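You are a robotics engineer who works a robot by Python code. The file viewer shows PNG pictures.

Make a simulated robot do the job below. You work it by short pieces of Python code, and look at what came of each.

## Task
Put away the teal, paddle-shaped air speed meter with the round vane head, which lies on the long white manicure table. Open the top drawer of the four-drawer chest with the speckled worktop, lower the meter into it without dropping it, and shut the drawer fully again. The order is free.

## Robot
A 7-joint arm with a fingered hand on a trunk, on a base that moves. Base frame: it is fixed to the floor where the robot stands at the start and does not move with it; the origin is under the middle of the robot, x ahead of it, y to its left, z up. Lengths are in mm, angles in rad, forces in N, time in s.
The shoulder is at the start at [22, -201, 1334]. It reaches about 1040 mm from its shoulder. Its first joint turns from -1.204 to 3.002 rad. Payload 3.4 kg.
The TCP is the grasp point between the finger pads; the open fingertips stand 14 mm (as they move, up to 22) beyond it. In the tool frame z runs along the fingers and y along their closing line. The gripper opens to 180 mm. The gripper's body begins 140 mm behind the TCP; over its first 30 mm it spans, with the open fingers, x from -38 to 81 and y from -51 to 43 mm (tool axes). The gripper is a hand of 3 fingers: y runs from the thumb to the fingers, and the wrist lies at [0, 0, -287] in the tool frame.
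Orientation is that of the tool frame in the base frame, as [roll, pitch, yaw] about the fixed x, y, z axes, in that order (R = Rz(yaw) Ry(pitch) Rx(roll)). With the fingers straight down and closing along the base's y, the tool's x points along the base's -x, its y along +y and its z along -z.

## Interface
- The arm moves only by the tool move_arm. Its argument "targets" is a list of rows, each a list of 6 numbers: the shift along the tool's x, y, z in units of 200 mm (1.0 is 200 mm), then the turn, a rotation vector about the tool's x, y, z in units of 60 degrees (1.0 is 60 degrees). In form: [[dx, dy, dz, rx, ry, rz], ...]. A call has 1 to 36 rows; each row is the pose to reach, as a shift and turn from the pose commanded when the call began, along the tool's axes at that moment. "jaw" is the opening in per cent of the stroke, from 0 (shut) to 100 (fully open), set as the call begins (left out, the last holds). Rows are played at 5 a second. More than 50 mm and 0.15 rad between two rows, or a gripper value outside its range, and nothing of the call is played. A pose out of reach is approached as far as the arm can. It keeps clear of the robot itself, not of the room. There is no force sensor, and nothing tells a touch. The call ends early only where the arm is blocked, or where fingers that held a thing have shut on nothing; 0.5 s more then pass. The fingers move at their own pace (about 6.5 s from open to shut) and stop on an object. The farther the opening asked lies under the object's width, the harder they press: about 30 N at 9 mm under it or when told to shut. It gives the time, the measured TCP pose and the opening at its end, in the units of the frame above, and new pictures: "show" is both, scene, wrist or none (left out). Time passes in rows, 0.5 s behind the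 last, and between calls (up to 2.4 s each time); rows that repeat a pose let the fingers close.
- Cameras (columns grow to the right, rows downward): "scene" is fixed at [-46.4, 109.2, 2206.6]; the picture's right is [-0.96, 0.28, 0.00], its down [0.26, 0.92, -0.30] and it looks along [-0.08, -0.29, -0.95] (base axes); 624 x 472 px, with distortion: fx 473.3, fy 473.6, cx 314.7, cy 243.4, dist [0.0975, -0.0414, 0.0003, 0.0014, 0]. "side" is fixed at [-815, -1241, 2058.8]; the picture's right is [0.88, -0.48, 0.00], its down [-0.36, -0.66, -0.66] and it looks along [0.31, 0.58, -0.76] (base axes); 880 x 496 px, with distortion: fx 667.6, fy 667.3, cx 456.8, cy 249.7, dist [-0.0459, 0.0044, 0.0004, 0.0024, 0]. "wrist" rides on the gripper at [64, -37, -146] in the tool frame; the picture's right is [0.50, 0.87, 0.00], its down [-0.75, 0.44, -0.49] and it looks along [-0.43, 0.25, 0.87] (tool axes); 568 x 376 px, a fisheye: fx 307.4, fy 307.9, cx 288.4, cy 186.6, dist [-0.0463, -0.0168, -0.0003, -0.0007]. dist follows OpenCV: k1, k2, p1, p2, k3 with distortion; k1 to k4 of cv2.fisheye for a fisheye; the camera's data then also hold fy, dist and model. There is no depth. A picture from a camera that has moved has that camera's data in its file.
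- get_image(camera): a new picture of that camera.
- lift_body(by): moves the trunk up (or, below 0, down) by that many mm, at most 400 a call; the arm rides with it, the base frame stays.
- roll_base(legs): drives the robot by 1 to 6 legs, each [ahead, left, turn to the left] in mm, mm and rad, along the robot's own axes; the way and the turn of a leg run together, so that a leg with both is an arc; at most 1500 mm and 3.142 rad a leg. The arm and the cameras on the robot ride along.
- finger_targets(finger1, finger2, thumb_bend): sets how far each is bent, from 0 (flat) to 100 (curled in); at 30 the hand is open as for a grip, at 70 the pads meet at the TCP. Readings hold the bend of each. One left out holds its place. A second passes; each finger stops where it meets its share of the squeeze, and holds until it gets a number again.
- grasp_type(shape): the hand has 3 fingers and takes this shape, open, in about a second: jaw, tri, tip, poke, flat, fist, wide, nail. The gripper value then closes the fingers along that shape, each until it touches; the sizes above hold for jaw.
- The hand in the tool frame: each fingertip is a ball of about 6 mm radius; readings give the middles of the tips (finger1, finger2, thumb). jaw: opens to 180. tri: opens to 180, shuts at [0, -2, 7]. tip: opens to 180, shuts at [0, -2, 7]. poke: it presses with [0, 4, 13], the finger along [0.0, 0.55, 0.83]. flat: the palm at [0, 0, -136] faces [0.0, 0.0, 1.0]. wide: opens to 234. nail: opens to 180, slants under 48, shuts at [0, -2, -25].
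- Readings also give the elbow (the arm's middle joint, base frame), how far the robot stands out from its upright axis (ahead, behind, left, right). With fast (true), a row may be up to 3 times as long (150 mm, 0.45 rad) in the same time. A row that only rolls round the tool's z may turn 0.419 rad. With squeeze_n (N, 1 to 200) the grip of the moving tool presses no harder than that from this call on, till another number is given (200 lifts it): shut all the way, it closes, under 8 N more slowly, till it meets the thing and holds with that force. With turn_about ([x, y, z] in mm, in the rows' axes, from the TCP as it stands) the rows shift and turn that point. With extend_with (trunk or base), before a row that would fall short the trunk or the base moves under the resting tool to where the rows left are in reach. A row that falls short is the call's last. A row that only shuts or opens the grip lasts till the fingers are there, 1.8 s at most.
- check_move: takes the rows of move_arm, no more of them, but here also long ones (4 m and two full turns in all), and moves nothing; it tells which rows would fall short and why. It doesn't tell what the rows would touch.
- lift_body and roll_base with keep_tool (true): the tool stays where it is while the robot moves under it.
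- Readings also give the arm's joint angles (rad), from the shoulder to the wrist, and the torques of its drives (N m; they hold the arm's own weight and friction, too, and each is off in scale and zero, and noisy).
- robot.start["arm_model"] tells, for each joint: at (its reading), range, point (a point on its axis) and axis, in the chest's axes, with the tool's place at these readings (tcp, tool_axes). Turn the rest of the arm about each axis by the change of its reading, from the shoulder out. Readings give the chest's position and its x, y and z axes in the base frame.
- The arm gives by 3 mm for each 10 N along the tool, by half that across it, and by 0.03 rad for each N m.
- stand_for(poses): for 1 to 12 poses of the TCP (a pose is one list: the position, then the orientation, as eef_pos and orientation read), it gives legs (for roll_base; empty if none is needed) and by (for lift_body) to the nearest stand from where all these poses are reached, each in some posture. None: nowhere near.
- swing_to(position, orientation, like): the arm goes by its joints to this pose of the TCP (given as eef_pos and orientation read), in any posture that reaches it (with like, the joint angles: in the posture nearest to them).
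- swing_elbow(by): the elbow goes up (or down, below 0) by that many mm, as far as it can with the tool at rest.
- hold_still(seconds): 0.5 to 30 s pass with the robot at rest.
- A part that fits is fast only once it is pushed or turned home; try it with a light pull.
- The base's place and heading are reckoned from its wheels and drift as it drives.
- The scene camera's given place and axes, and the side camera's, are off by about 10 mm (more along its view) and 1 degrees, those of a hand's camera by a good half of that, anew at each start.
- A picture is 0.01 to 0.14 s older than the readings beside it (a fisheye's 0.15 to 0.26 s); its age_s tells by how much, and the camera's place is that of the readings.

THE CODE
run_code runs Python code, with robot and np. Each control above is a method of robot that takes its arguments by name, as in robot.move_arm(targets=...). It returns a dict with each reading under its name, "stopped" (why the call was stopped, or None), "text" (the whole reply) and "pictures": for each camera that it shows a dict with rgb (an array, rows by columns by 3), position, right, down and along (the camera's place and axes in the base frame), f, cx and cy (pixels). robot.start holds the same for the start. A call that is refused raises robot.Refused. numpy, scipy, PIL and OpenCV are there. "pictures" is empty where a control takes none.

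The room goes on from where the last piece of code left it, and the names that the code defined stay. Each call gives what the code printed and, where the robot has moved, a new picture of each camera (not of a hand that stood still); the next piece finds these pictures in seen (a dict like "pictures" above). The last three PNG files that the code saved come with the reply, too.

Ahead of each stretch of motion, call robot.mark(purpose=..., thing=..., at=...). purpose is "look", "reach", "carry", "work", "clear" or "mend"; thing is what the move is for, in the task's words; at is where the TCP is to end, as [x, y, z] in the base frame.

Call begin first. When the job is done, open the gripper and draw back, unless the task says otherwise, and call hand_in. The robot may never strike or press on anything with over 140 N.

Request:
begin()

```text
The code runs in /workdir/runs/start0.
time: 0.0
eef_pos: [304.1, -426.9, 1031.2]
orientation: [3.14, -0.001, -3.141]
grip_width: 179.9
shape: jaw
bend: [30.0, 30.0, 30.0]
fingertips: [[82.0, 48.7, 6.7], [-83.2, 48.2, 6.7], [0.4, -96.4, 7.6]]
joint angles: [0.565, 1.841, -0.763, 2.131, -1.475, 1.297, 1.95]
joint torques: [5.32, 14.89, 7.37, 0.63, 1.01, -0.04, 0.19]
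elbow: [-3.7, -579.4, 1415.2]
trunk travel left (down, up): [-440.0, 102.0]
robot x, y, heading: [0.3, -1.3, 0.004]
stands out: [397.0, 256.0, 235.0, 661.0]
chest position: [3.5, -8.2, 1334.0]
chest axes: [[1.0, 0.0, -0.007], [0.0, 1.0, 0.0061], [0.007, -0.0061, 1.0]]
at 0 s; pictures: scene, wrist, side
```

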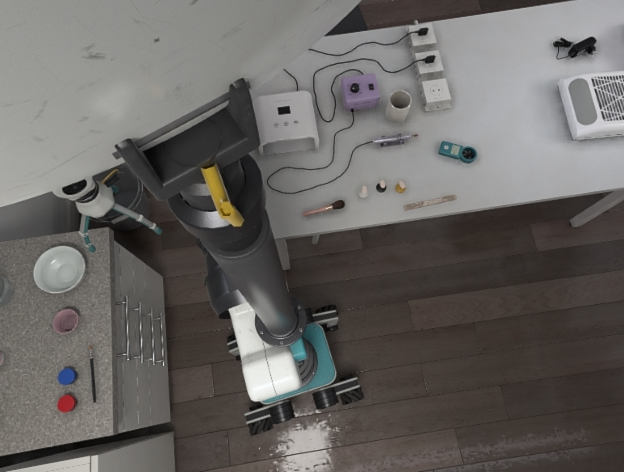

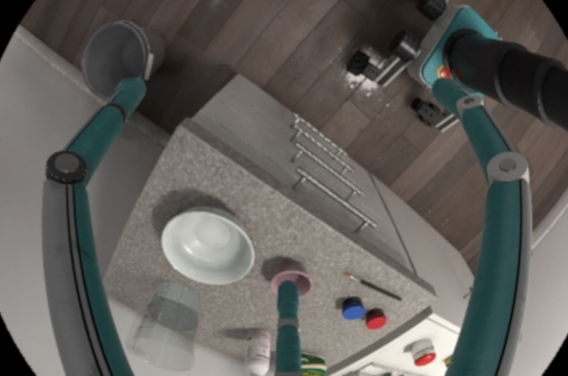

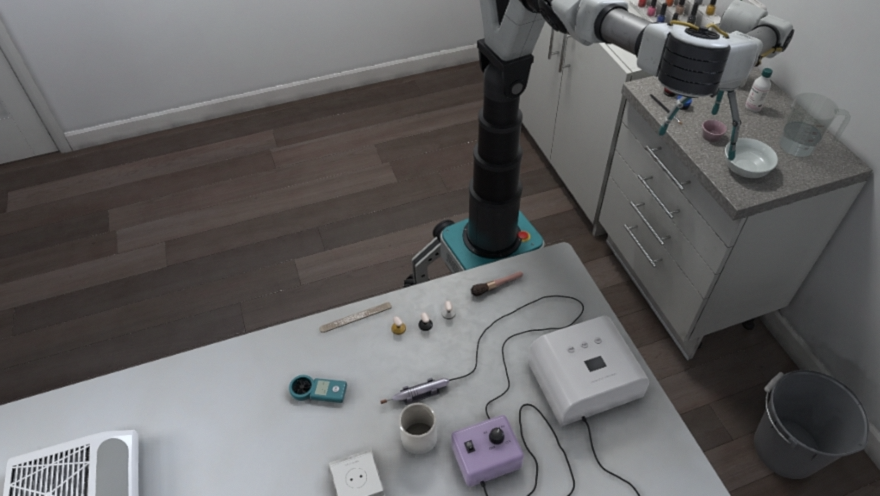

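```python
import numpy as np, cv2
from PIL import Image
s=robot.start
print(s.keys())
for k,v in s.items():
    if k not in('pictures',): print(k,':',v)
for c,p in s['pictures'].items():
    print(c,{k:(v if k!='rgb' else v.shape) for k,v in p.items()})
    Image.fromarray(p['rgb']).resize((p['rgb'].shape[1]*2,p['rgb'].shape[0]*2),Image.LANCZOS).save(f'{c}0.png')
```

```text
dict_keys(['stopped', 'text', 'time', 'eef_pos', 'orientation', 'grip_width', 'shape', 'bend', 'fingertips', 'joint angles', 'joint torques', 'elbow', 'trunk travel left (down, up)', 'robot x, y, heading', 'stands out', 'chest position', 'chest axes', 'pictures', 'arm_model'])
stopped : None
text : time: 0.0
eef_pos: [304.1, -426.9, 1031.2]
orientation: [3.14, -0.001, -3.141]
grip_width: 179.9
shape: jaw
bend: [30.0, 30.0, 30.0]
fingertips: [[82.0, 48.7, 6.7], [-83.2, 48.2, 6.7], [0.4, -96.4, 7.6]]
joint angles: [0.565, 1.841, -0.763, 2.131, -1.475, 1.297, 1.95]
joint torques: [5.32, 14.89, 7.37, 0.63, 1.01, -0.04, 0.19]
elbow: [-3.7, -579.4, 1415.2]
trunk travel left (down, up): [-440.0, 102.0]
robot x, y, heading: [0.3, -1.3, 0.004]
stands out: [397.0, 256.0, 235.0, 661.0]
chest position: [3.5, -8.2, 1334.0]
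chest axes: [[1.0, 0.0, -0.007], [0.0, 1.0, 0.0061], [0.007, -0.0061, 1.0]]
time : 0.0
eef_pos : [304.1, -426.9, 1031.2]
orientation : [3.14, -0.001, -3.141]
grip_width : 179.9
shape : jaw
bend : [30.0, 30.0, 30.0]
fingertips : [[82.0, 48.7, 6.7], [-83.2, 48.2, 6.7], [0.4, -96.4, 7.6]]
joint angles : [0.565, 1.841, -0.763, 2.131, -1.475, 1.297, 1.95]
joint torques : [5.32, 14.89, 7.37, 0.63, 1.01, -0.04, 0.19]
elbow : [-3.7, -579.4, 1415.2]
trunk travel left (down, up) : [-440.0, 102.0]
robot x, y, heading : [0.3, -1.3, 0.004]
stands out : [397.0, 256.0, 235.0, 661.0]
chest position : [3.5, -8.2, 1334.0]
chest axes : [[1.0, 0.0, -0.007], [0.0, 1.0, 0.0061], [0.007, -0.0061, 1.0]]
arm_model : {'at': [0.56636, 1.8422, -0.76236, 2.13122, -1.47515, 1.29678, 1.95023], 'range': [[-1.15192, 2.96706], [-0.40143, 2.56563], [-2.56563, 2.56563], [0.03491, 2.51327], [-2.86234, 2.86234], [-2.00713, 2.00713], [-3.00197, 3.00197]], 'point': [[18.6, -118.0, 1.3], [18.6, -192.9, 1.8], [2.0, -303.9, 28.5], [-5.8, -569.0, 85.5], [108.7, -558.2, 58.4], [300.5, -411.2, -7.4], [300.9, -411.8, -62.4]], 'axis': [[0.0, -1.0, 0.0061], [-0.8433, -0.0032, -0.5374], [-0.1441, -0.962, 0.2319], [0.208, 0.1997, 0.9575], [0.8961, 0.3536, -0.2684], [-0.3705, 0.9288, -0.0134], [0.0071, -0.0116, -0.9999]], 'slides': [False, False, False, False, False, False, False], 'tcp': [302.6, -414.5, -294.5], 'tool_axes': [[-1.0, -0.0002, -0.0071], [-0.0001, 0.9999, -0.0116], [0.0071, -0.0116, -0.9999]]}
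scene {'position': array([ -46.4,  109.2, 2206.6]), 'right': array([-0.9609,  0.2768,  0.    ]), 'down': array([ 0.2644,  0.9177, -0.2967]), 'along': array([-0.0821, -0.2851, -0.955 ]), 'f': 473.3, 'cx': 314.7, 'cy': 243.4, 'fy': 473.6, 'dist': array([ 0.0975, -0.0414,  0.0003,  0.0014,  0.    ]), 'model': 'radial', 'age_s': 0.112, 'rgb': (472, 624, 3)}
wrist {'position': array([ 240.3, -465. , 1175.6]), 'right': array([-4.991e-01,  8.665e-01,  5.000e-04]), 'down': array([0.7545, 0.4343, 0.492 ]), 'along': array([ 0.4261,  0.2459, -0.8706]), 'f': 307.4, 'cx': 288.4, 'cy': 186.6, 'fy': 307.9, 'dist': array([-0.0463, -0.0168, -0.0003, -0.0007]), 'model': 'fisheye', 'age_s': 0.191, 'rgb': (376, 568, 3)}
side {'position': array([ -815. , -1241. ,  2058.8]), 'right': array([ 0.878 , -0.4786,  0.    ]), 'down': array([-0.3616, -0.6633, -0.6552]), 'along': array([ 0.3136,  0.5753, -0.7554]), 'f': 667.6, 'cx': 456.8, 'cy': 249.7, 'fy': 667.3, 'dist': array([-0.0459,  0.0044,  0.0004,  0.0024,  0.    ]), 'model': 'radial', 'age_s': 0.11, 'rgb': (496, 880, 3)}
at 0 s; pictures: scene0.png, wrist0.png, side0.png
```

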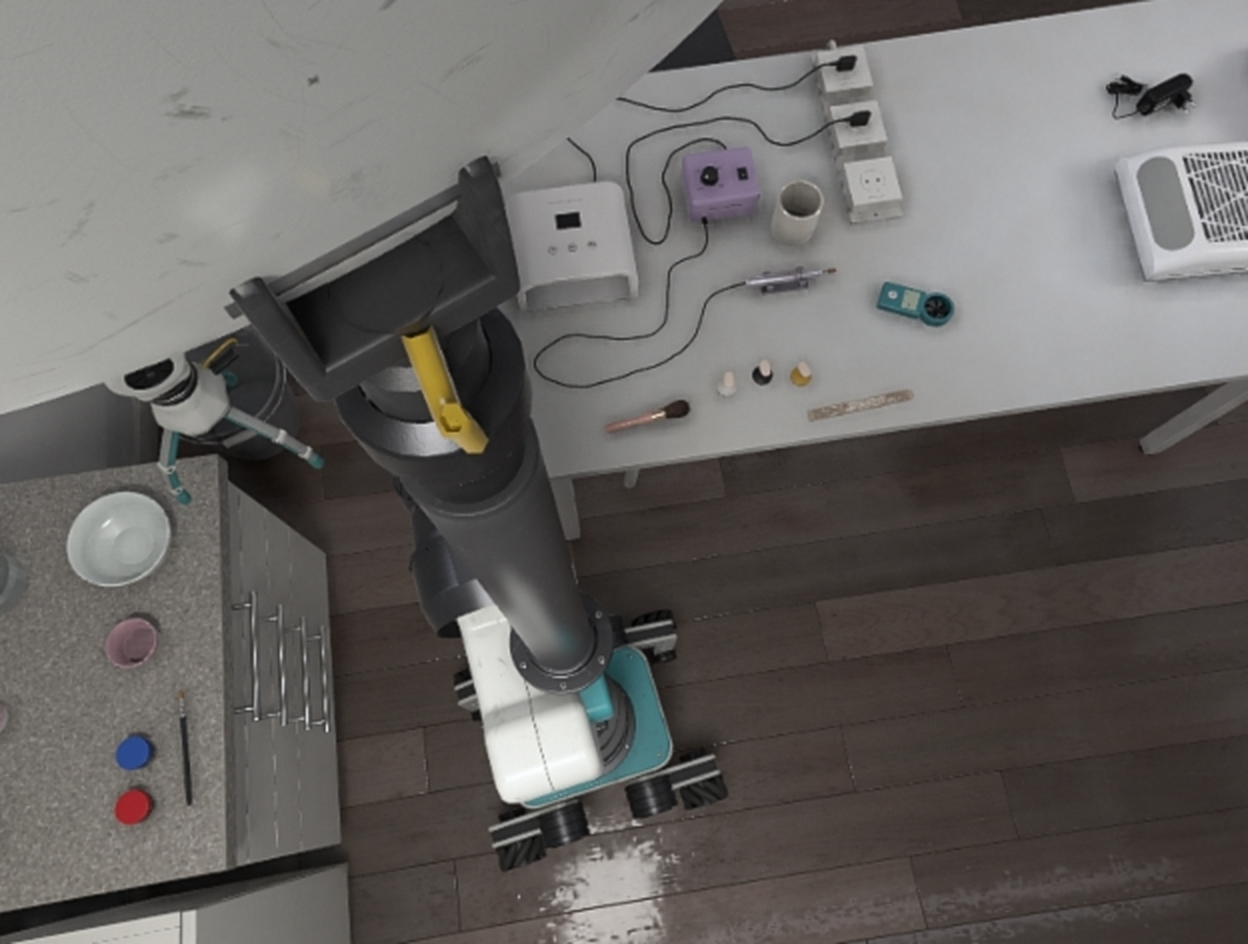

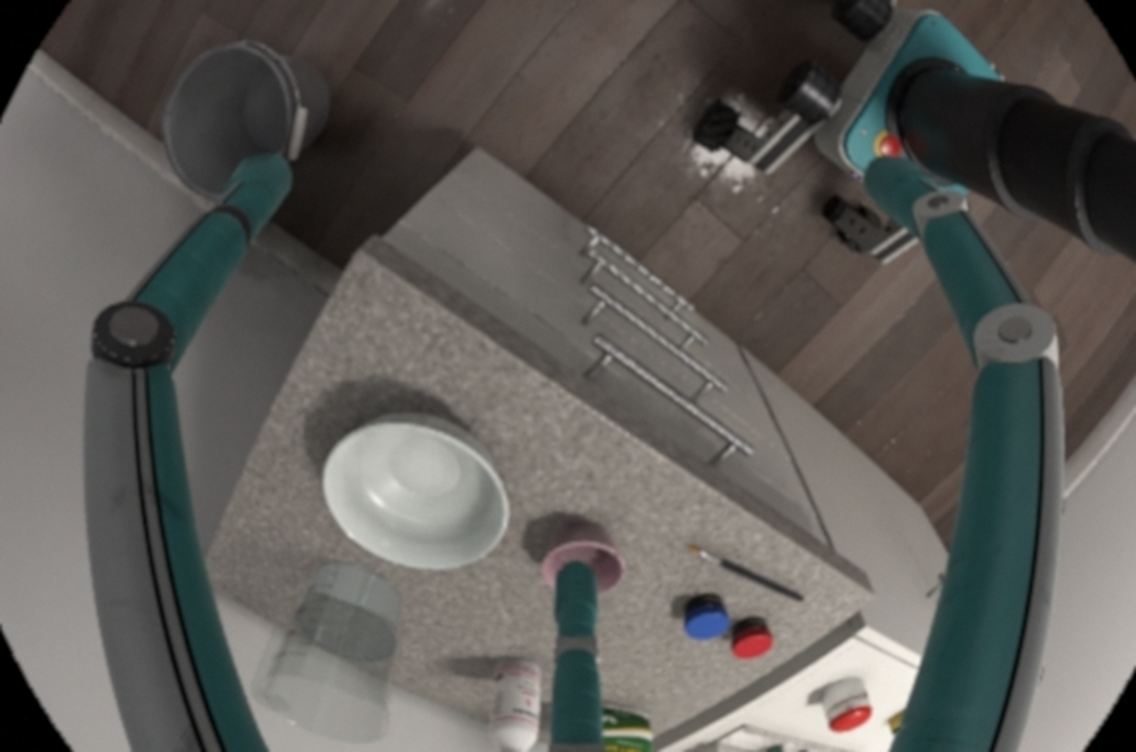

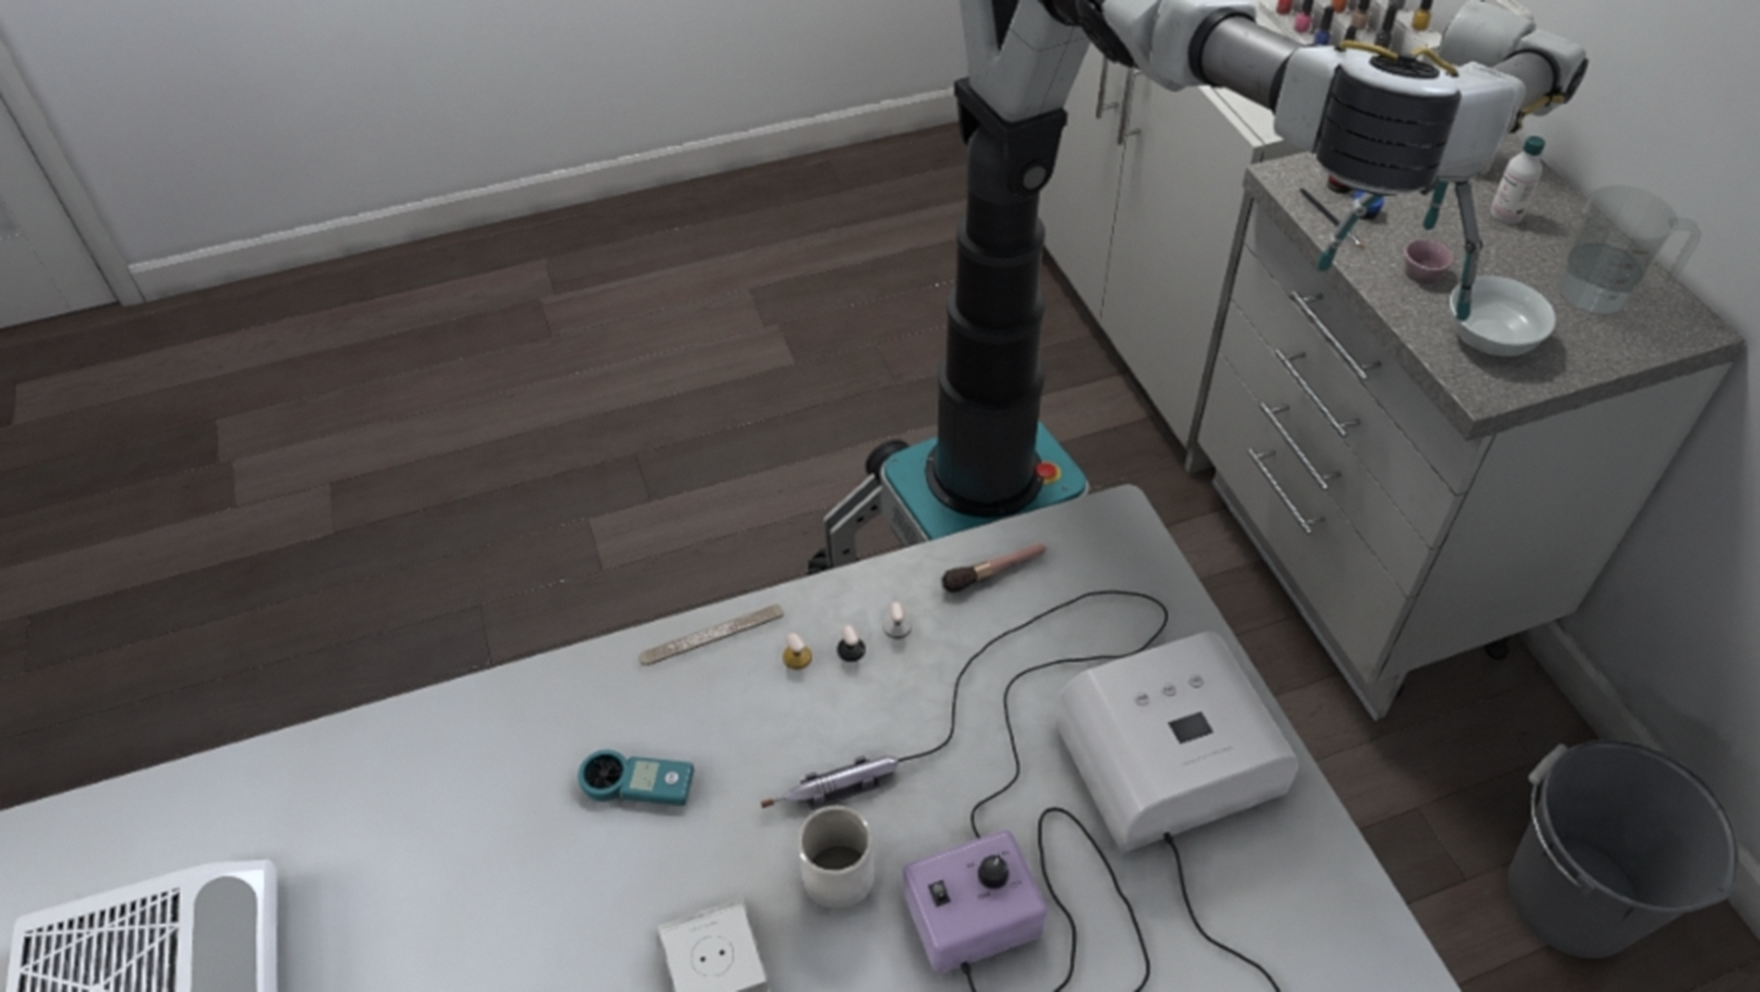

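```python
P0=s['pictures']
def ray(p,u,v):
    K=np.array([[p['f'],0,p['cx']],[0,p['fy'],p['cy']],[0,0,1.]])
    pt=np.array([[[u,v]]],float)
    if p['model']=='fisheye': n=cv2.fisheye.undistortPoints(pt,K,np.array(p['dist'],float).reshape(4,1))[0,0]
    else: n=cv2.undistortPoints(pt,K,np.array(p['dist'],float))[0,0]
    d=n[0]*np.array(p['right'])+n[1]*np.array(p['down'])+np.array(p['along'])
    return np.array(p['position'],float),d/np.linalg.norm(d)
def proj(p,X):
    X=np.atleast_2d(np.array(X,float))-p['position']
    C=np.stack([X@p['right'],X@p['down'],X@p['along']],1)
    K=np.array([[p['f'],0,p['cx']],[0,p['fy'],p['cy']],[0,0,1.]])
    if p['model']=='fisheye': uv=cv2.fisheye.projectPoints(C.reshape(-1,1,3),np.zeros(3),np.zeros(3),K,np.array(p['dist'],float).reshape(4,1))[0]
    else: uv=cv2.projectPoints(C.reshape(-1,1,3),np.zeros(3),np.zeros(3),K,np.array(p['dist'],float))[0]
    return uv.reshape(-1,2)
def tri(*obs):
    A=np.zeros((3,3));b=np.zeros(3);R=[]
    for p,u,v in obs:
        o,d=ray(p,u,v);M=np.eye(3)-np.outer(d,d);A+=M;b+=M@o;R.append((o,M))
    X=np.linalg.solve(A,b)
    return X.round(1),[round(float(np.linalg.norm(M@(X-o))),1) for o,M in R]
def onz(p,u,v,z):
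    o,d=ray(p,u,v);return (o+d*(z-o[2])/d[2]).round(1)
from PIL import ImageDraw
def crop(p,x0,y0,x1,y1,k,name,step=10,pts=None,gain=1.0):
    im=p['rgb'] if isinstance(p,dict) else p
    a=np.clip(im[y0:y1,x0:x1].astype(float)*gain,0,255).astype(np.uint8)
    I=Image.fromarray(a).resize(((x1-x0)*k,(y1-y0)*k),Image.BICUBIC)
    D=ImageDraw.Draw(I)
    for x in range((x0+step-1)//step*step,x1,step):
        X=(x-x0+.5)*k; D.line([X,0,X,7],fill=(255,255,0)); D.text((X+2,7),str(x),fill=(255,255,0))
    for y in range((y0+step-1)//step*step,y1,step):
        Y=(y-y0+.5)*k; D.line([0,Y,7,Y],fill=(255,255,0)); D.text((9,Y-5),str(y),fill=(255,255,0))
    if pts is not None:
        for u,v in pts:
            X=(u-x0+.5)*k;Y=(v-y0+.5)*k;D.ellipse([X-2,Y-2,X+2,Y+2],fill=(255,0,0))
    I.save(name)
crop(P0['scene'],70,215,200,450,5,'a.png',gain=1.5)
crop(P0['side'],580,60,780,370,4,'b.png',gain=1.5)
crop(P0['wrist'],160,60,450,320,4,'c.png',gain=1.3)
```

```text
at 0 s; pictures: a.png, b.png, c.png
```

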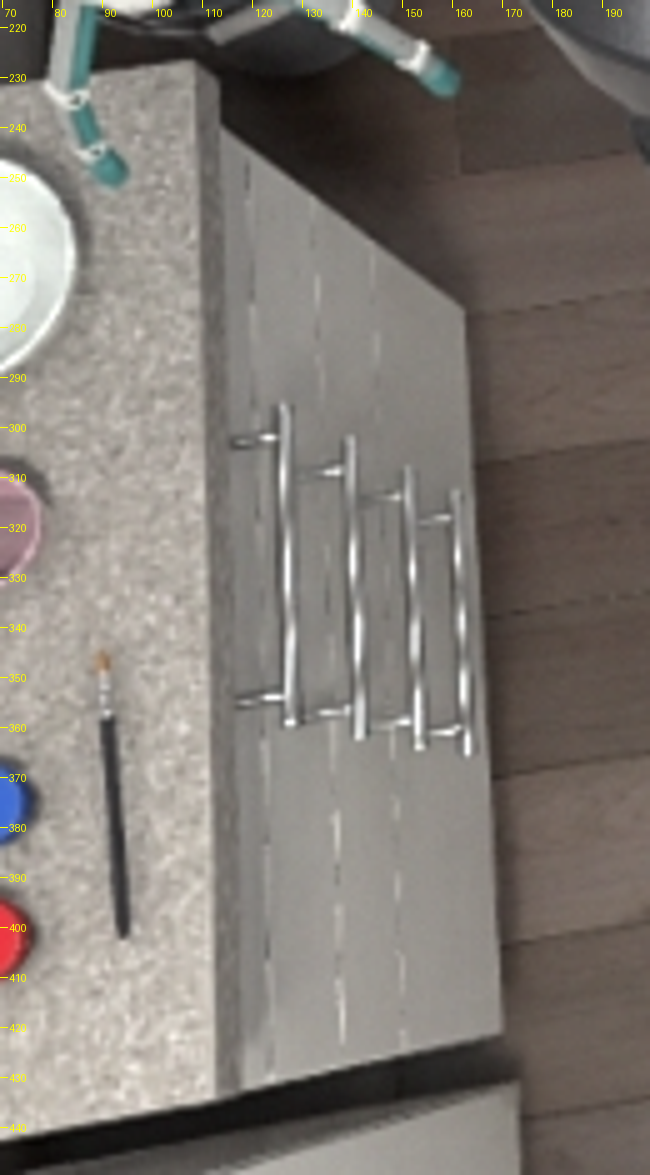

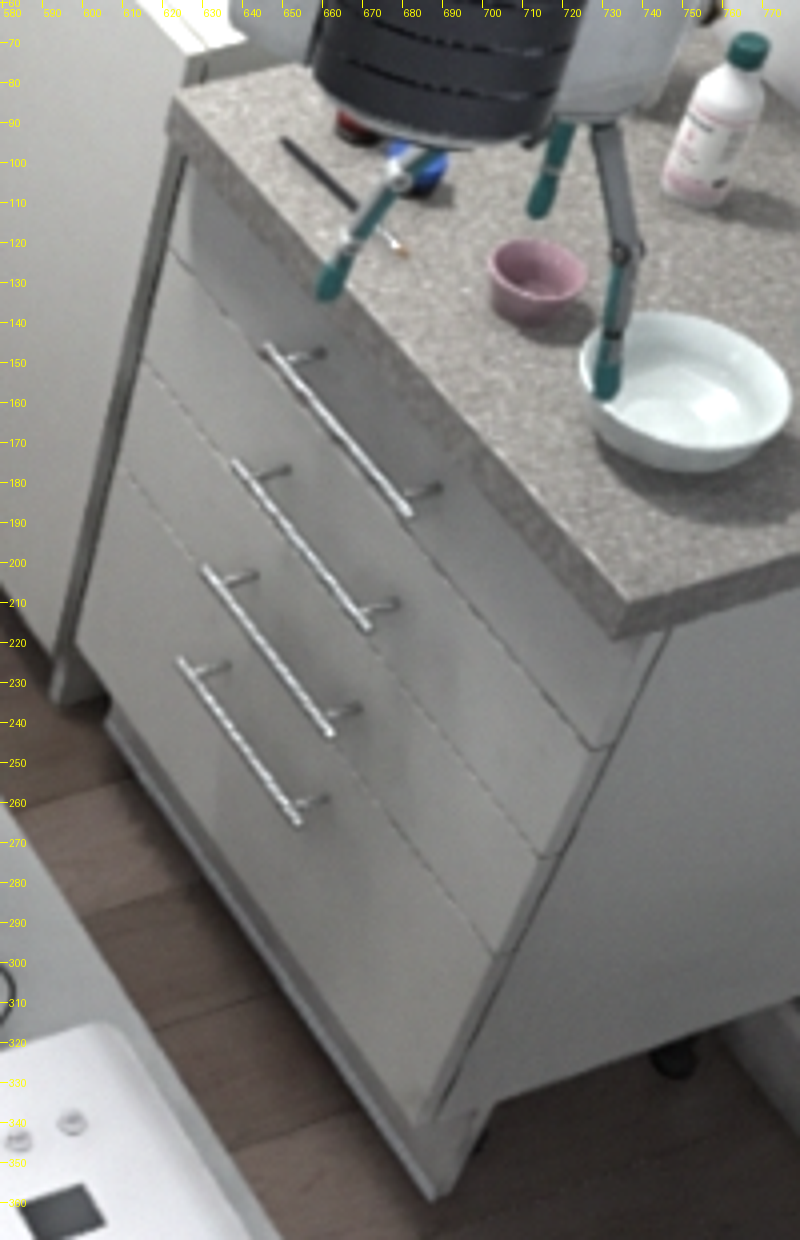

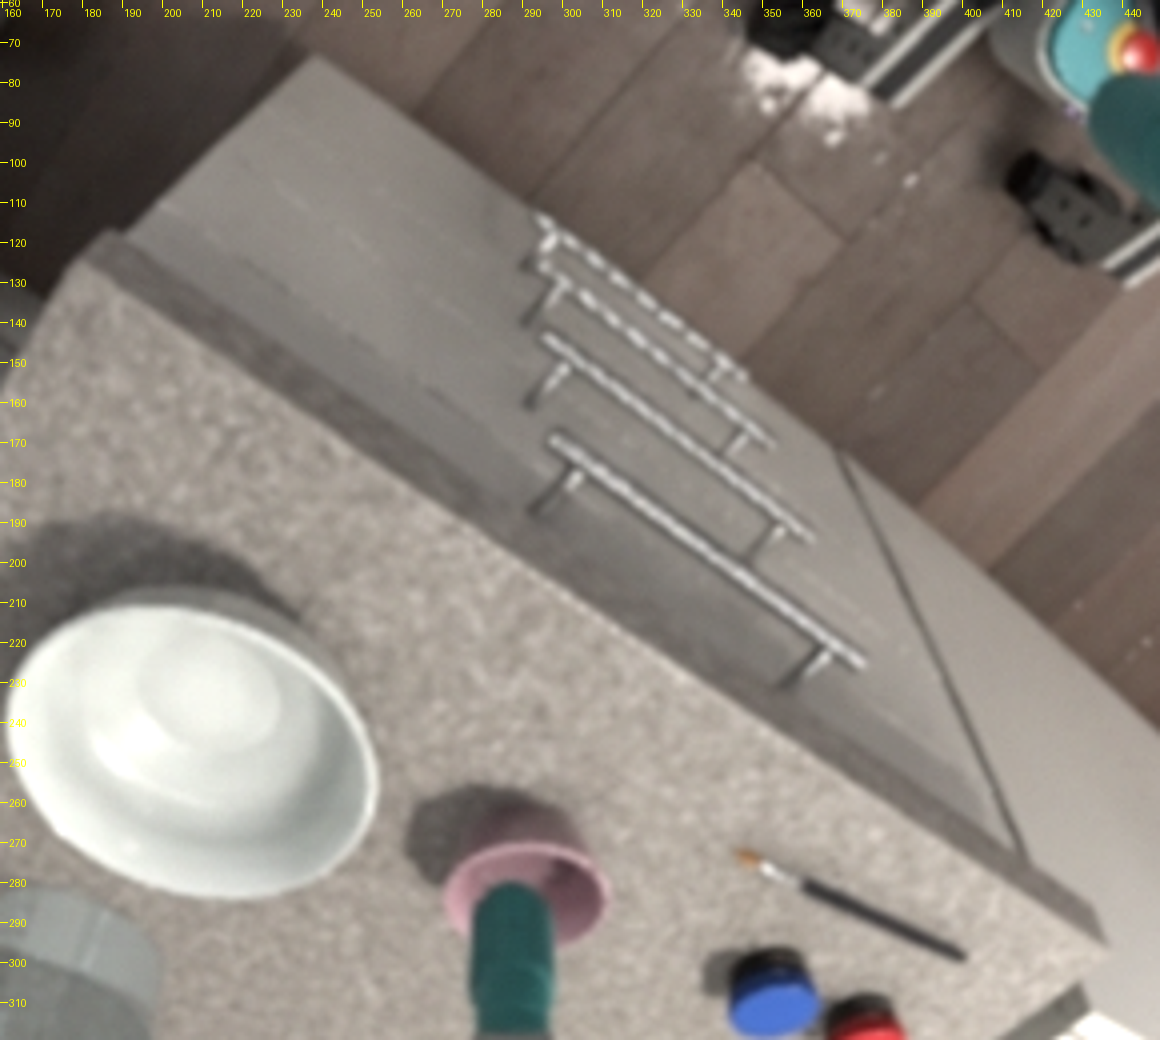

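```python
S,D_,W=P0['scene'],P0['side'],P0['wrist']
pts={
'h1A':[(126.3,295.1),(682.3,188.5),(297.3,168.8)],
'h1B':[(127.7,359.7),(646,145.5),(376,225.8)],
'h2A':[(139.3,301.7),(672,217),(295.5,143.8)],
'h2B':[(141.5,362.3),(638,174.8),(362.8,194.5)],
'h3A':[(151.3,307.7),(662.8,243.5),(294.5,125.8)],
'h3B':[(153.5,364.3),(630.5,201),(353,171.3)],
'h4A':[(160.9,312.5),(654.5,265.5),(293.8,113.8)],
'h4B':[(163.1,365.5),(624.3,224),(346.5,154)],
'wtA':[(108.3,226.7),(734.5,210.3),(179.5,124)],
'wtB':[(112.7,434.1),(623,82.8),(436.5,295.8)],
'btip':[(90.1,345.5),(681.5,123),(344,273.3)],
'bend':[(94.1,402.1),(650,94.3),(401,299)],
'pA':[(115.9,303.1),(689.5,181.5),(292,187.8)],
'pB':[(116.9,355.1),(660.5,147.8),(355,231.5)],
}
for k,v in pts.items(): print(k,tri((S,*v[0]),(D_,*v[1]),(W,*v[2])))
from scipy.spatial.transform import Rotation as Rot
def Rof(o): return Rot.from_euler('xyz',o).as_matrix()
tips=np.array(s['eef_pos'])+np.array(s['fingertips'])@Rof(s['orientation']).T
print(tips,proj(S,tips),proj(D_,tips),proj(W,tips))
crop(S,340,80,500,230,7,'a.png')
crop(D_,270,260,540,470,5,'b.png')
```

```text
h1A (array([ 432. , -333.6,  719.3]), [9.2, 8.3, 7.5])
h1B (array([ 460.2, -136.3,  718.1]), [8.1, 10.5, 9.1])
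h2A (array([ 432.4, -333.7,  601.3]), [9.9, 9.7, 6.4])
h2B (array([ 461.4, -136.3,  596.3]), [8.0, 10.9, 8.8])
h3A (array([ 432.6, -333.4,  480.3]), [9.3, 9.5, 5.4])
h3B (array([ 461.3, -136.3,  477.9]), [7.6, 11.6, 8.9])
h4A (array([ 432.3, -332.7,  370.7]), [9.1, 10.6, 5.0])
h4B (array([ 459.8, -137.3,  368.9]), [8.7, 10.8, 7.7])
wtA (array([ 411.8, -526.7,  817.8]), [14.0, 9.9, 6.8])
wtB (array([500.8,  59.9, 806.9]), [4.7, 12.9, 11.4])
btip (array([ 521. , -188.9,  817.8]), [6.2, 9.3, 9.4])
bend (array([531.2, -34.1, 816.8]), [6.3, 10.6, 9.1])
pA (array([ 469.6, -320.2,  716.3]), [7.0, 7.5, 9.1])
pB (array([ 493.8, -161.9,  713.2]), [4.6, 9.0, 9.4])
[[ 222.06456446 -378.23800104 1024.65957399]
 [ 387.26474838 -378.640094   1024.49357769]
 [ 303.74937131 -523.28799831 1023.44688177]] [[164.22763472 233.5768932 ]
 [ 99.40779255 250.34418708]
 [123.1921089  192.14116053]] [[663.38486066 137.92653987]
 [714.72549822 117.9410975 ]
 [731.14511068 163.02600031]] [[442.46189149  94.34691189]
 [290.32123876 288.00389036]
 [137.81989888  90.69338452]]
at 0 s; pictures: a.png, b.png
```

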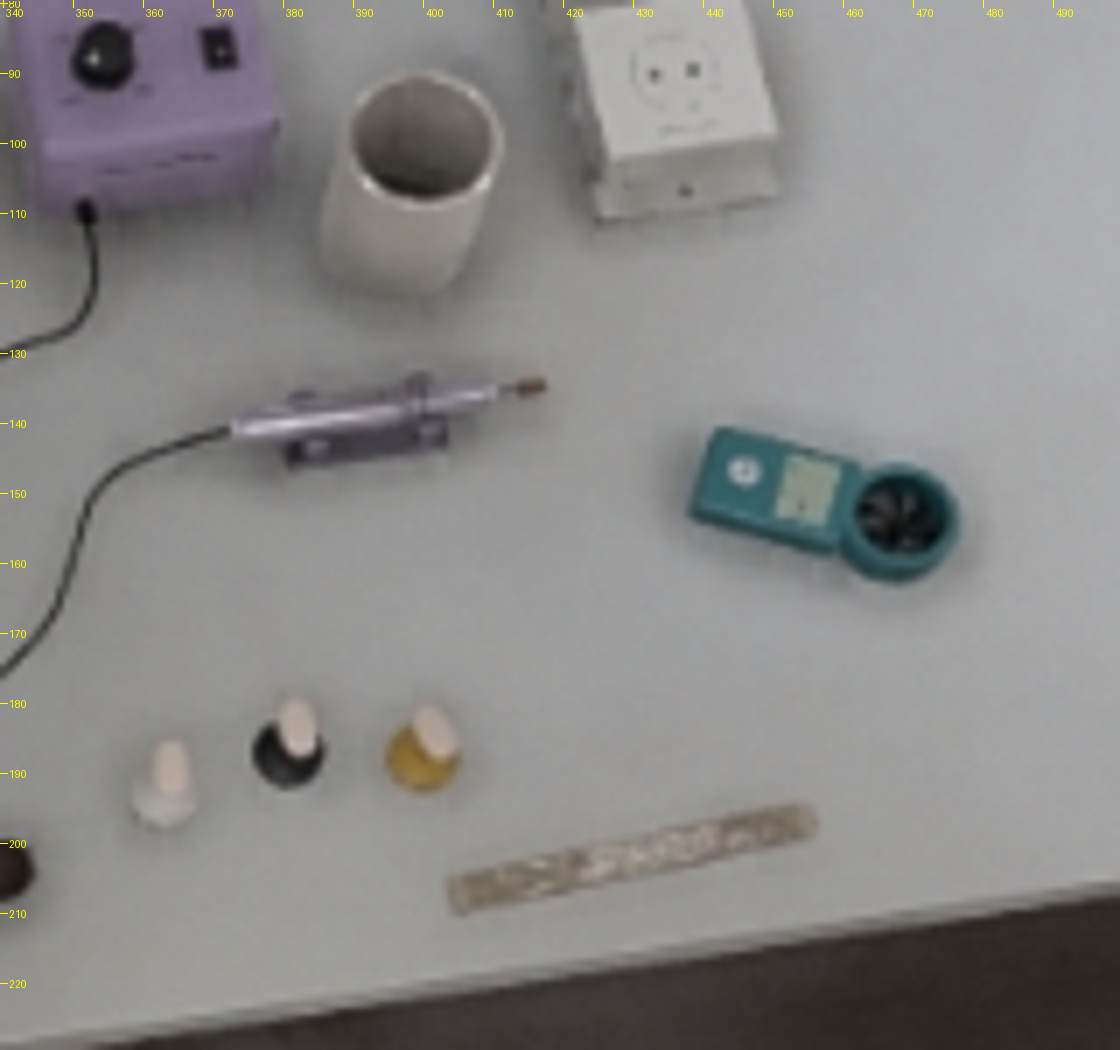

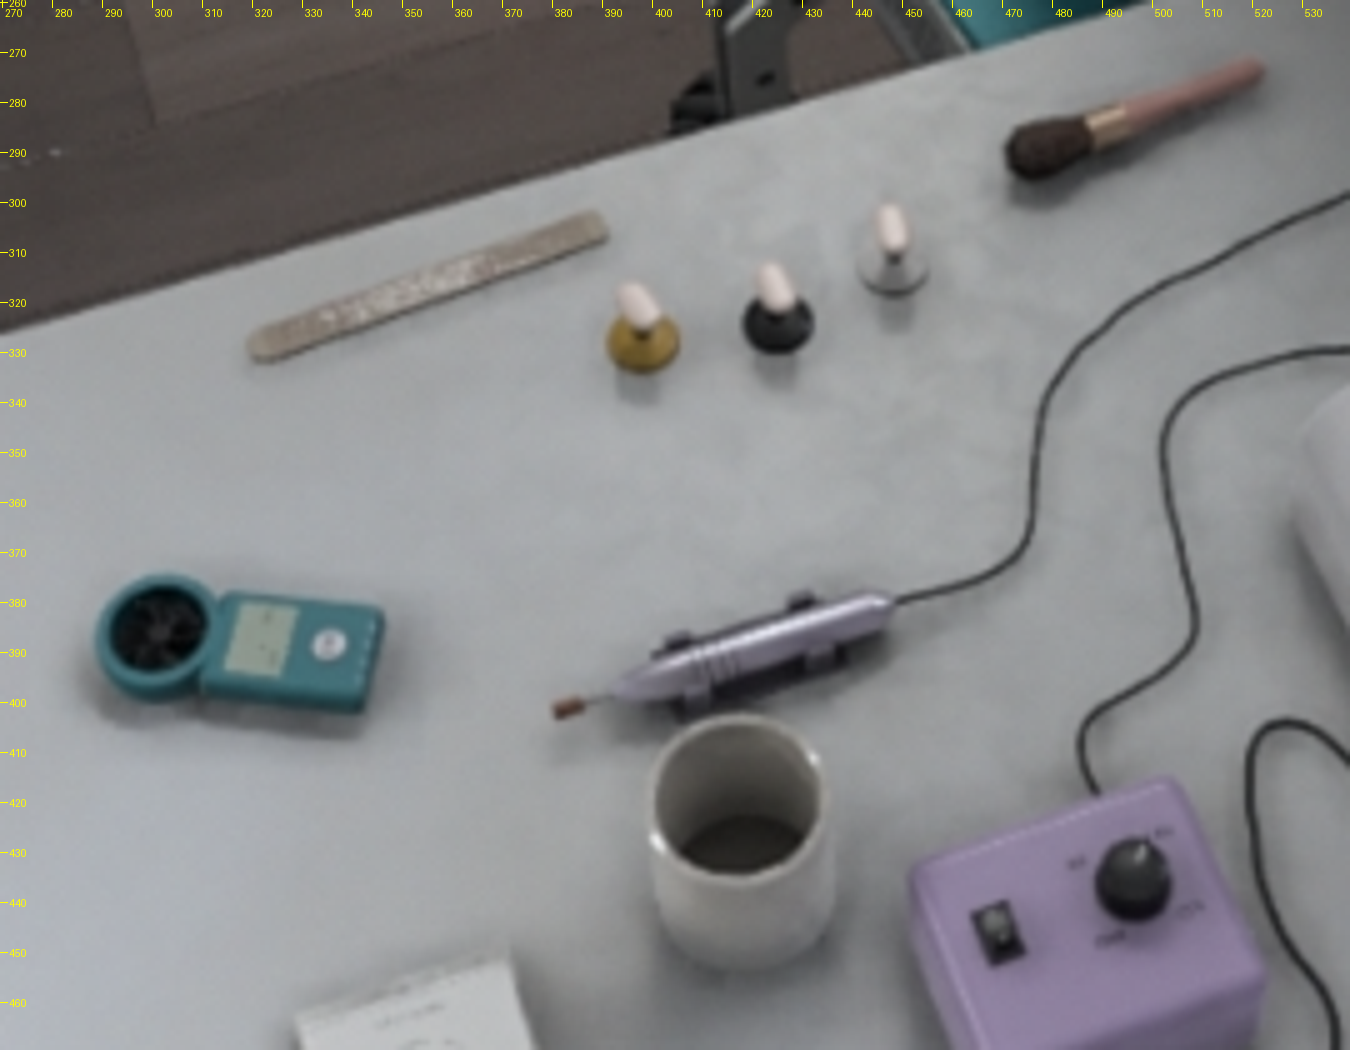

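```python
def multi(items,name):
    ims=[]
    for p,x0,y0,x1,y1,k,pt in items:
        crop(p,x0,y0,x1,y1,k,'/tmp/_t.png',pts=pt,gain=1.4); ims.append(Image.open('/tmp/_t.png').copy())
    Wd=sum(i.width for i in ims)+5*len(ims);H=max(i.height for i in ims)
    O=Image.new('RGB',(Wd,H));x=0
    for i in ims: O.paste(i,(x,0));x+=i.width+5
    O.save(name)
pw=proj(W,tips)
multi([(W,420,70,470,120,8,pw),(W,265,270,315,320,8,pw),(W,110,65,160,115,8,pw)],'a.png')
pw=proj(D_,tips)
multi([(D_,645,110,685,150,10,pw),(D_,695,90,735,130,10,pw),(D_,710,135,750,175,10,pw)],'b.png')
pw=proj(S,tips)
multi([(S,135,210,175,250,10,pw),(S,70,225,110,265,10,pw),(S,100,170,140,210,10,pw)],'c.png')
```

```text
at 0 s; pictures: b.png, _t.png, c.png
```

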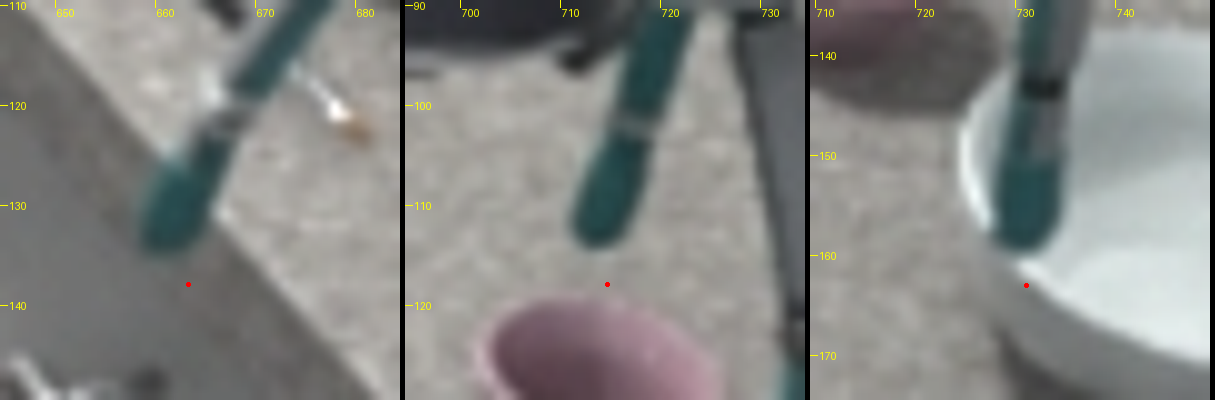

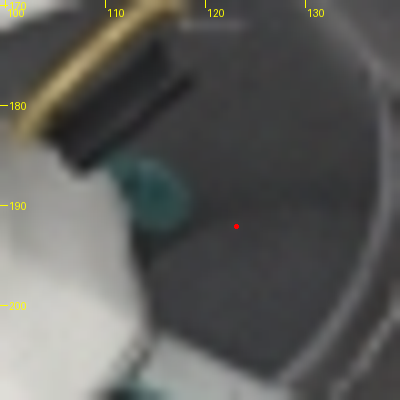

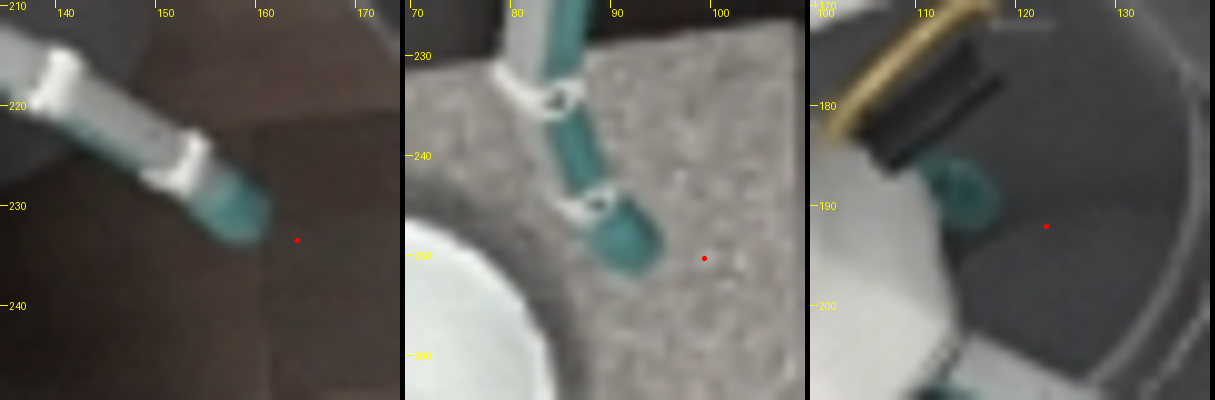

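View /workdir/runs/start0/a.png

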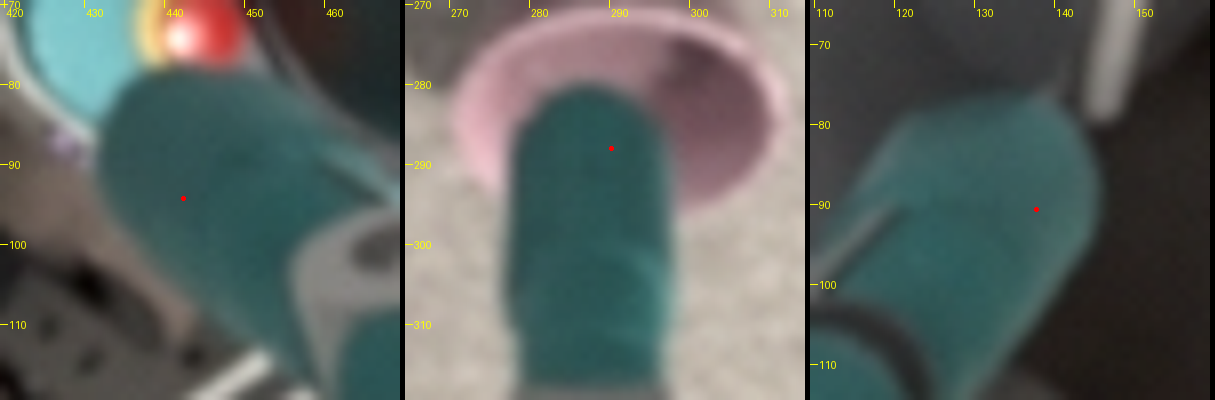

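```python
from scipy.optimize import least_squares
pts.update({
'mbtn':[(445.8,146.6),(335.1,388.3),None],
'mvane':[(468.8,152.4),(301.5,385.1),None],
'mdisp':[(454.9,149.5),(321.7,387.5),None],
'bit':[(415.4,134.6),(383.1,401.1),None],
'fileA':[(403.5,207.5),(390.7,303.9),None],
'fileB':[(456.2,196.4),(319.3,329.5),None],
'sw':[(370.8,86.4),(469.1,446.1),None],
'cup':[(400.5,99.1),(417.1,418.9),None],
'sock':[(435.8,89.8),(355.7,477.3),None]})
tipobs=[[(158.6,231.0),(92.3,249.3),(115.6,189.6)],[(661.2,132.2),(713.8,111.7),(730.8,156.8)],[(443.5,89.5),(287.3,288.5),(134,88)]]
def adj(p,x):
    # correction in camera axes
    q=dict(p);B=np.stack([p['right'],p['down'],p['along']],1)
    B2=B@Rot.from_rotvec(x[3:6]).as_matrix()
    q['position']=np.array(p['position'])+B@x[:3];q['right'],q['down'],q['along']=B2.T
    return q
names=list(pts)
X0=np.array([tri(*[(c,*o) for c,o in zip((S,D_,W),pts[n]) if o])[0] for n in names])
def res(x):
    cs=[adj(c,x[6*i:6*i+6]) for i,c in enumerate((S,D_,W))]
    X=x[18:].reshape(-1,3);r=[]
    G=dict(zip(names,X))
    for i,c in enumerate(cs):
        uv=proj(c,X)
        for j,n in enumerate(names):
            if pts[n][i]: r+=list((uv[j]-pts[n][i])/0.5)
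        r+=list(((proj(c,tips)-tipobs[i])/(0.6 if i<2 else 2.0)).ravel())
        f=1 if i<2 else .5
        r+=list(x[6*i:6*i+3]/(np.array([6,6,10])*f))+list(x[6*i+3:6*i+6]/(0.011*f))
    for k in '1234': r.append((G[f'h{k}A'][2]-G[f'h{k}B'][2])/.5)
    for k in '234':
        for e in 'AB': r+=list((G[f'h{k}{e}'][:2]-G[f'h1{e}'][:2])/.7)
    r.append((G['wtA'][2]-G['wtB'][2])/.5);r.append((G['fileA'][2]-G['fileB'][2])/.5)
    r.append((G['pA'][2]-G['h1A'][2])/.5);r.append((G['pB'][2]-G['h1A'][2])/.5)
    return np.array(r)
sol=least_squares(res,np.r_[np.zeros(18),X0.ravel()],x_scale='jac')
print(sol.cost,len(sol.fun));cx=sol.x[:18].reshape(3,6);print(cx.round(4))
G=dict(zip(names,sol.x[18:].reshape(-1,3)))
cov=np.linalg.inv(sol.jac.T@sol.jac);sd=np.sqrt(np.diag(cov))[18:].reshape(-1,3)
for n,e in zip(names,sd): print(n,G[n].round(1),e.round(1))
Sa,Da,Wa=[adj(c,cx[i]) for i,c in enumerate((S,D_,W))]
```

```text
31.319057384638302 176
[[-2.2640e-01  2.9081e+00  4.6317e+00 -7.6000e-03  1.0000e-02  1.5500e-02]
 [ 4.6521e+00  3.4285e+00  1.0867e+01 -6.1000e-03  1.8000e-03 -4.0000e-04]
 [ 1.3319e+00  1.4387e+00  3.2058e+00  3.1000e-03  2.8000e-03  2.7000e-03]]
h1A [ 434.6 -331.9  698.3] [1.5 1.2 2.5]
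h1B [ 463.5 -133.2  698.5] [1.8 1.8 2.5]
h2A [ 434.8 -331.9  577.4] [1.6 1.3 3.2]
h2B [ 463.6 -133.4  577.3] [1.8 1.9 3.2]
h3A [ 434.6 -331.8  455.8] [1.6 1.3 3.8]
h3B [ 463.8 -133.2  455.8] [1.9 1.9 3.8]
h4A [ 434.6 -331.5  343.4] [1.6 1.4 4.4]
h4B [ 463.4 -133.2  343.4] [1.9 2.  4.4]
wtA [ 413.7 -529.5  795.8] [1.3 1.  2.2]
wtB [501.7  59.3 795.6] [2.1 2.4 2.2]
btip [ 521.4 -189.4  804.6] [1.9 1.7 2.4]
bend [532.  -34.5 804.7] [2.  2.2 2.5]
pA [ 471.1 -320.4  698.2] [1.6 1.3 2.5]
pB [ 494.9 -161.3  698.2] [1.9 1.8 2.5]
mbtn [-698.9 -496.4  766.5] [3.9 3.3 3.9]
mvane [-761.  -454.4  767. ] [4.1 3.5 4. ]
mdisp [-723.9 -478.9  763.8] [4.  3.4 3.9]
bit [-620.  -570.9  762. ] [3.6 3.1 3.7]
fileA [-494.9 -338.7  749.9] [3.2 2.8 3.4]
fileB [-672.3 -325.4  749.9] [3.9 3.3 3.4]
sw [-519.7 -764.1  808.2] [3.3 3.  3.5]
cup [-588.1 -674.8  832.8] [3.4 3.1 3.5]
sock [-738.5 -703.3  777.3] [4.  3.5 4. ]
at 0 s; pictures: none, as the robot has not moved
```

```python
def ortho(p,z,x0,x1,y0,y1,res,name=None,step=100,gain=1.3):
    xs=np.arange(x0,x1,res);ys=np.arange(y1,y0,-res)
    XX,YY=np.meshgrid(xs,ys);Pn=np.stack([XX.ravel(),YY.ravel(),np.full(XX.size,z)],1)
    uv=proj(p,Pn).astype(np.float32)
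    d=(Pn-p['position']);cs=d@p['along']/np.linalg.norm(d,axis=1)
    uv[cs<(0.3 if p['model']=='fisheye' else 0.72)]=-10
    uv=uv.reshape(*XX.shape,2)
    im=cv2.remap(p['rgb'],uv[...,0],uv[...,1],cv2.INTER_CUBIC)
    I=Image.fromarray(np.clip(im*gain,0,255).astype(np.uint8));D=ImageDraw.Draw(I,'RGBA')
    for x in range(int(np.ceil(x0/step)*step),int(x1),step):
        D.line([(x-x0)/res,0,(x-x0)/res,I.height],fill=(255,255,0,50));D.text(((x-x0)/res+2,2),str(x),fill=(255,255,0))
    for y in range(int(np.ceil(y0/step)*step),int(y1),step):
        D.line([0,(y1-y)/res,I.width,(y1-y)/res],fill=(255,255,0,50));D.text((2,(y1-y)/res+2),str(y),fill=(255,255,0))
    if name:I.save(name)
    return I
ortho(Sa,748,-1300,900,-1100,700,2,'a.png')
ortho(Da,748,-1300,1000,-1100,700,2,'b.png')
ortho(Sa,40,-1300,900,-1100,900,2,'c.png')
for n,(u,v) in dict(d1A=(727,246.5),d1B=(622,121.5),d2A=(714.5,273.5),wtlow=(733,218.5)).items():
    o,d=ray(Da,u,v);nrm=np.array([.9896,-.144,0]);q=G['pA'] if n!='wtlow' else G['wtA']
    print(n,o+d*((q-o)@nrm)/(d@nrm))
```

```text
d1A [ 439.82769243 -535.11799632  643.72894521]
d1B [524.7354067   48.38668457 642.08675909]
d2A [ 439.74236345 -535.70439603  523.14275383]
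wtlow [ 413.45787526 -531.42058812  768.01003465]
at 0 s; pictures: a.png, b.png, c.png
```

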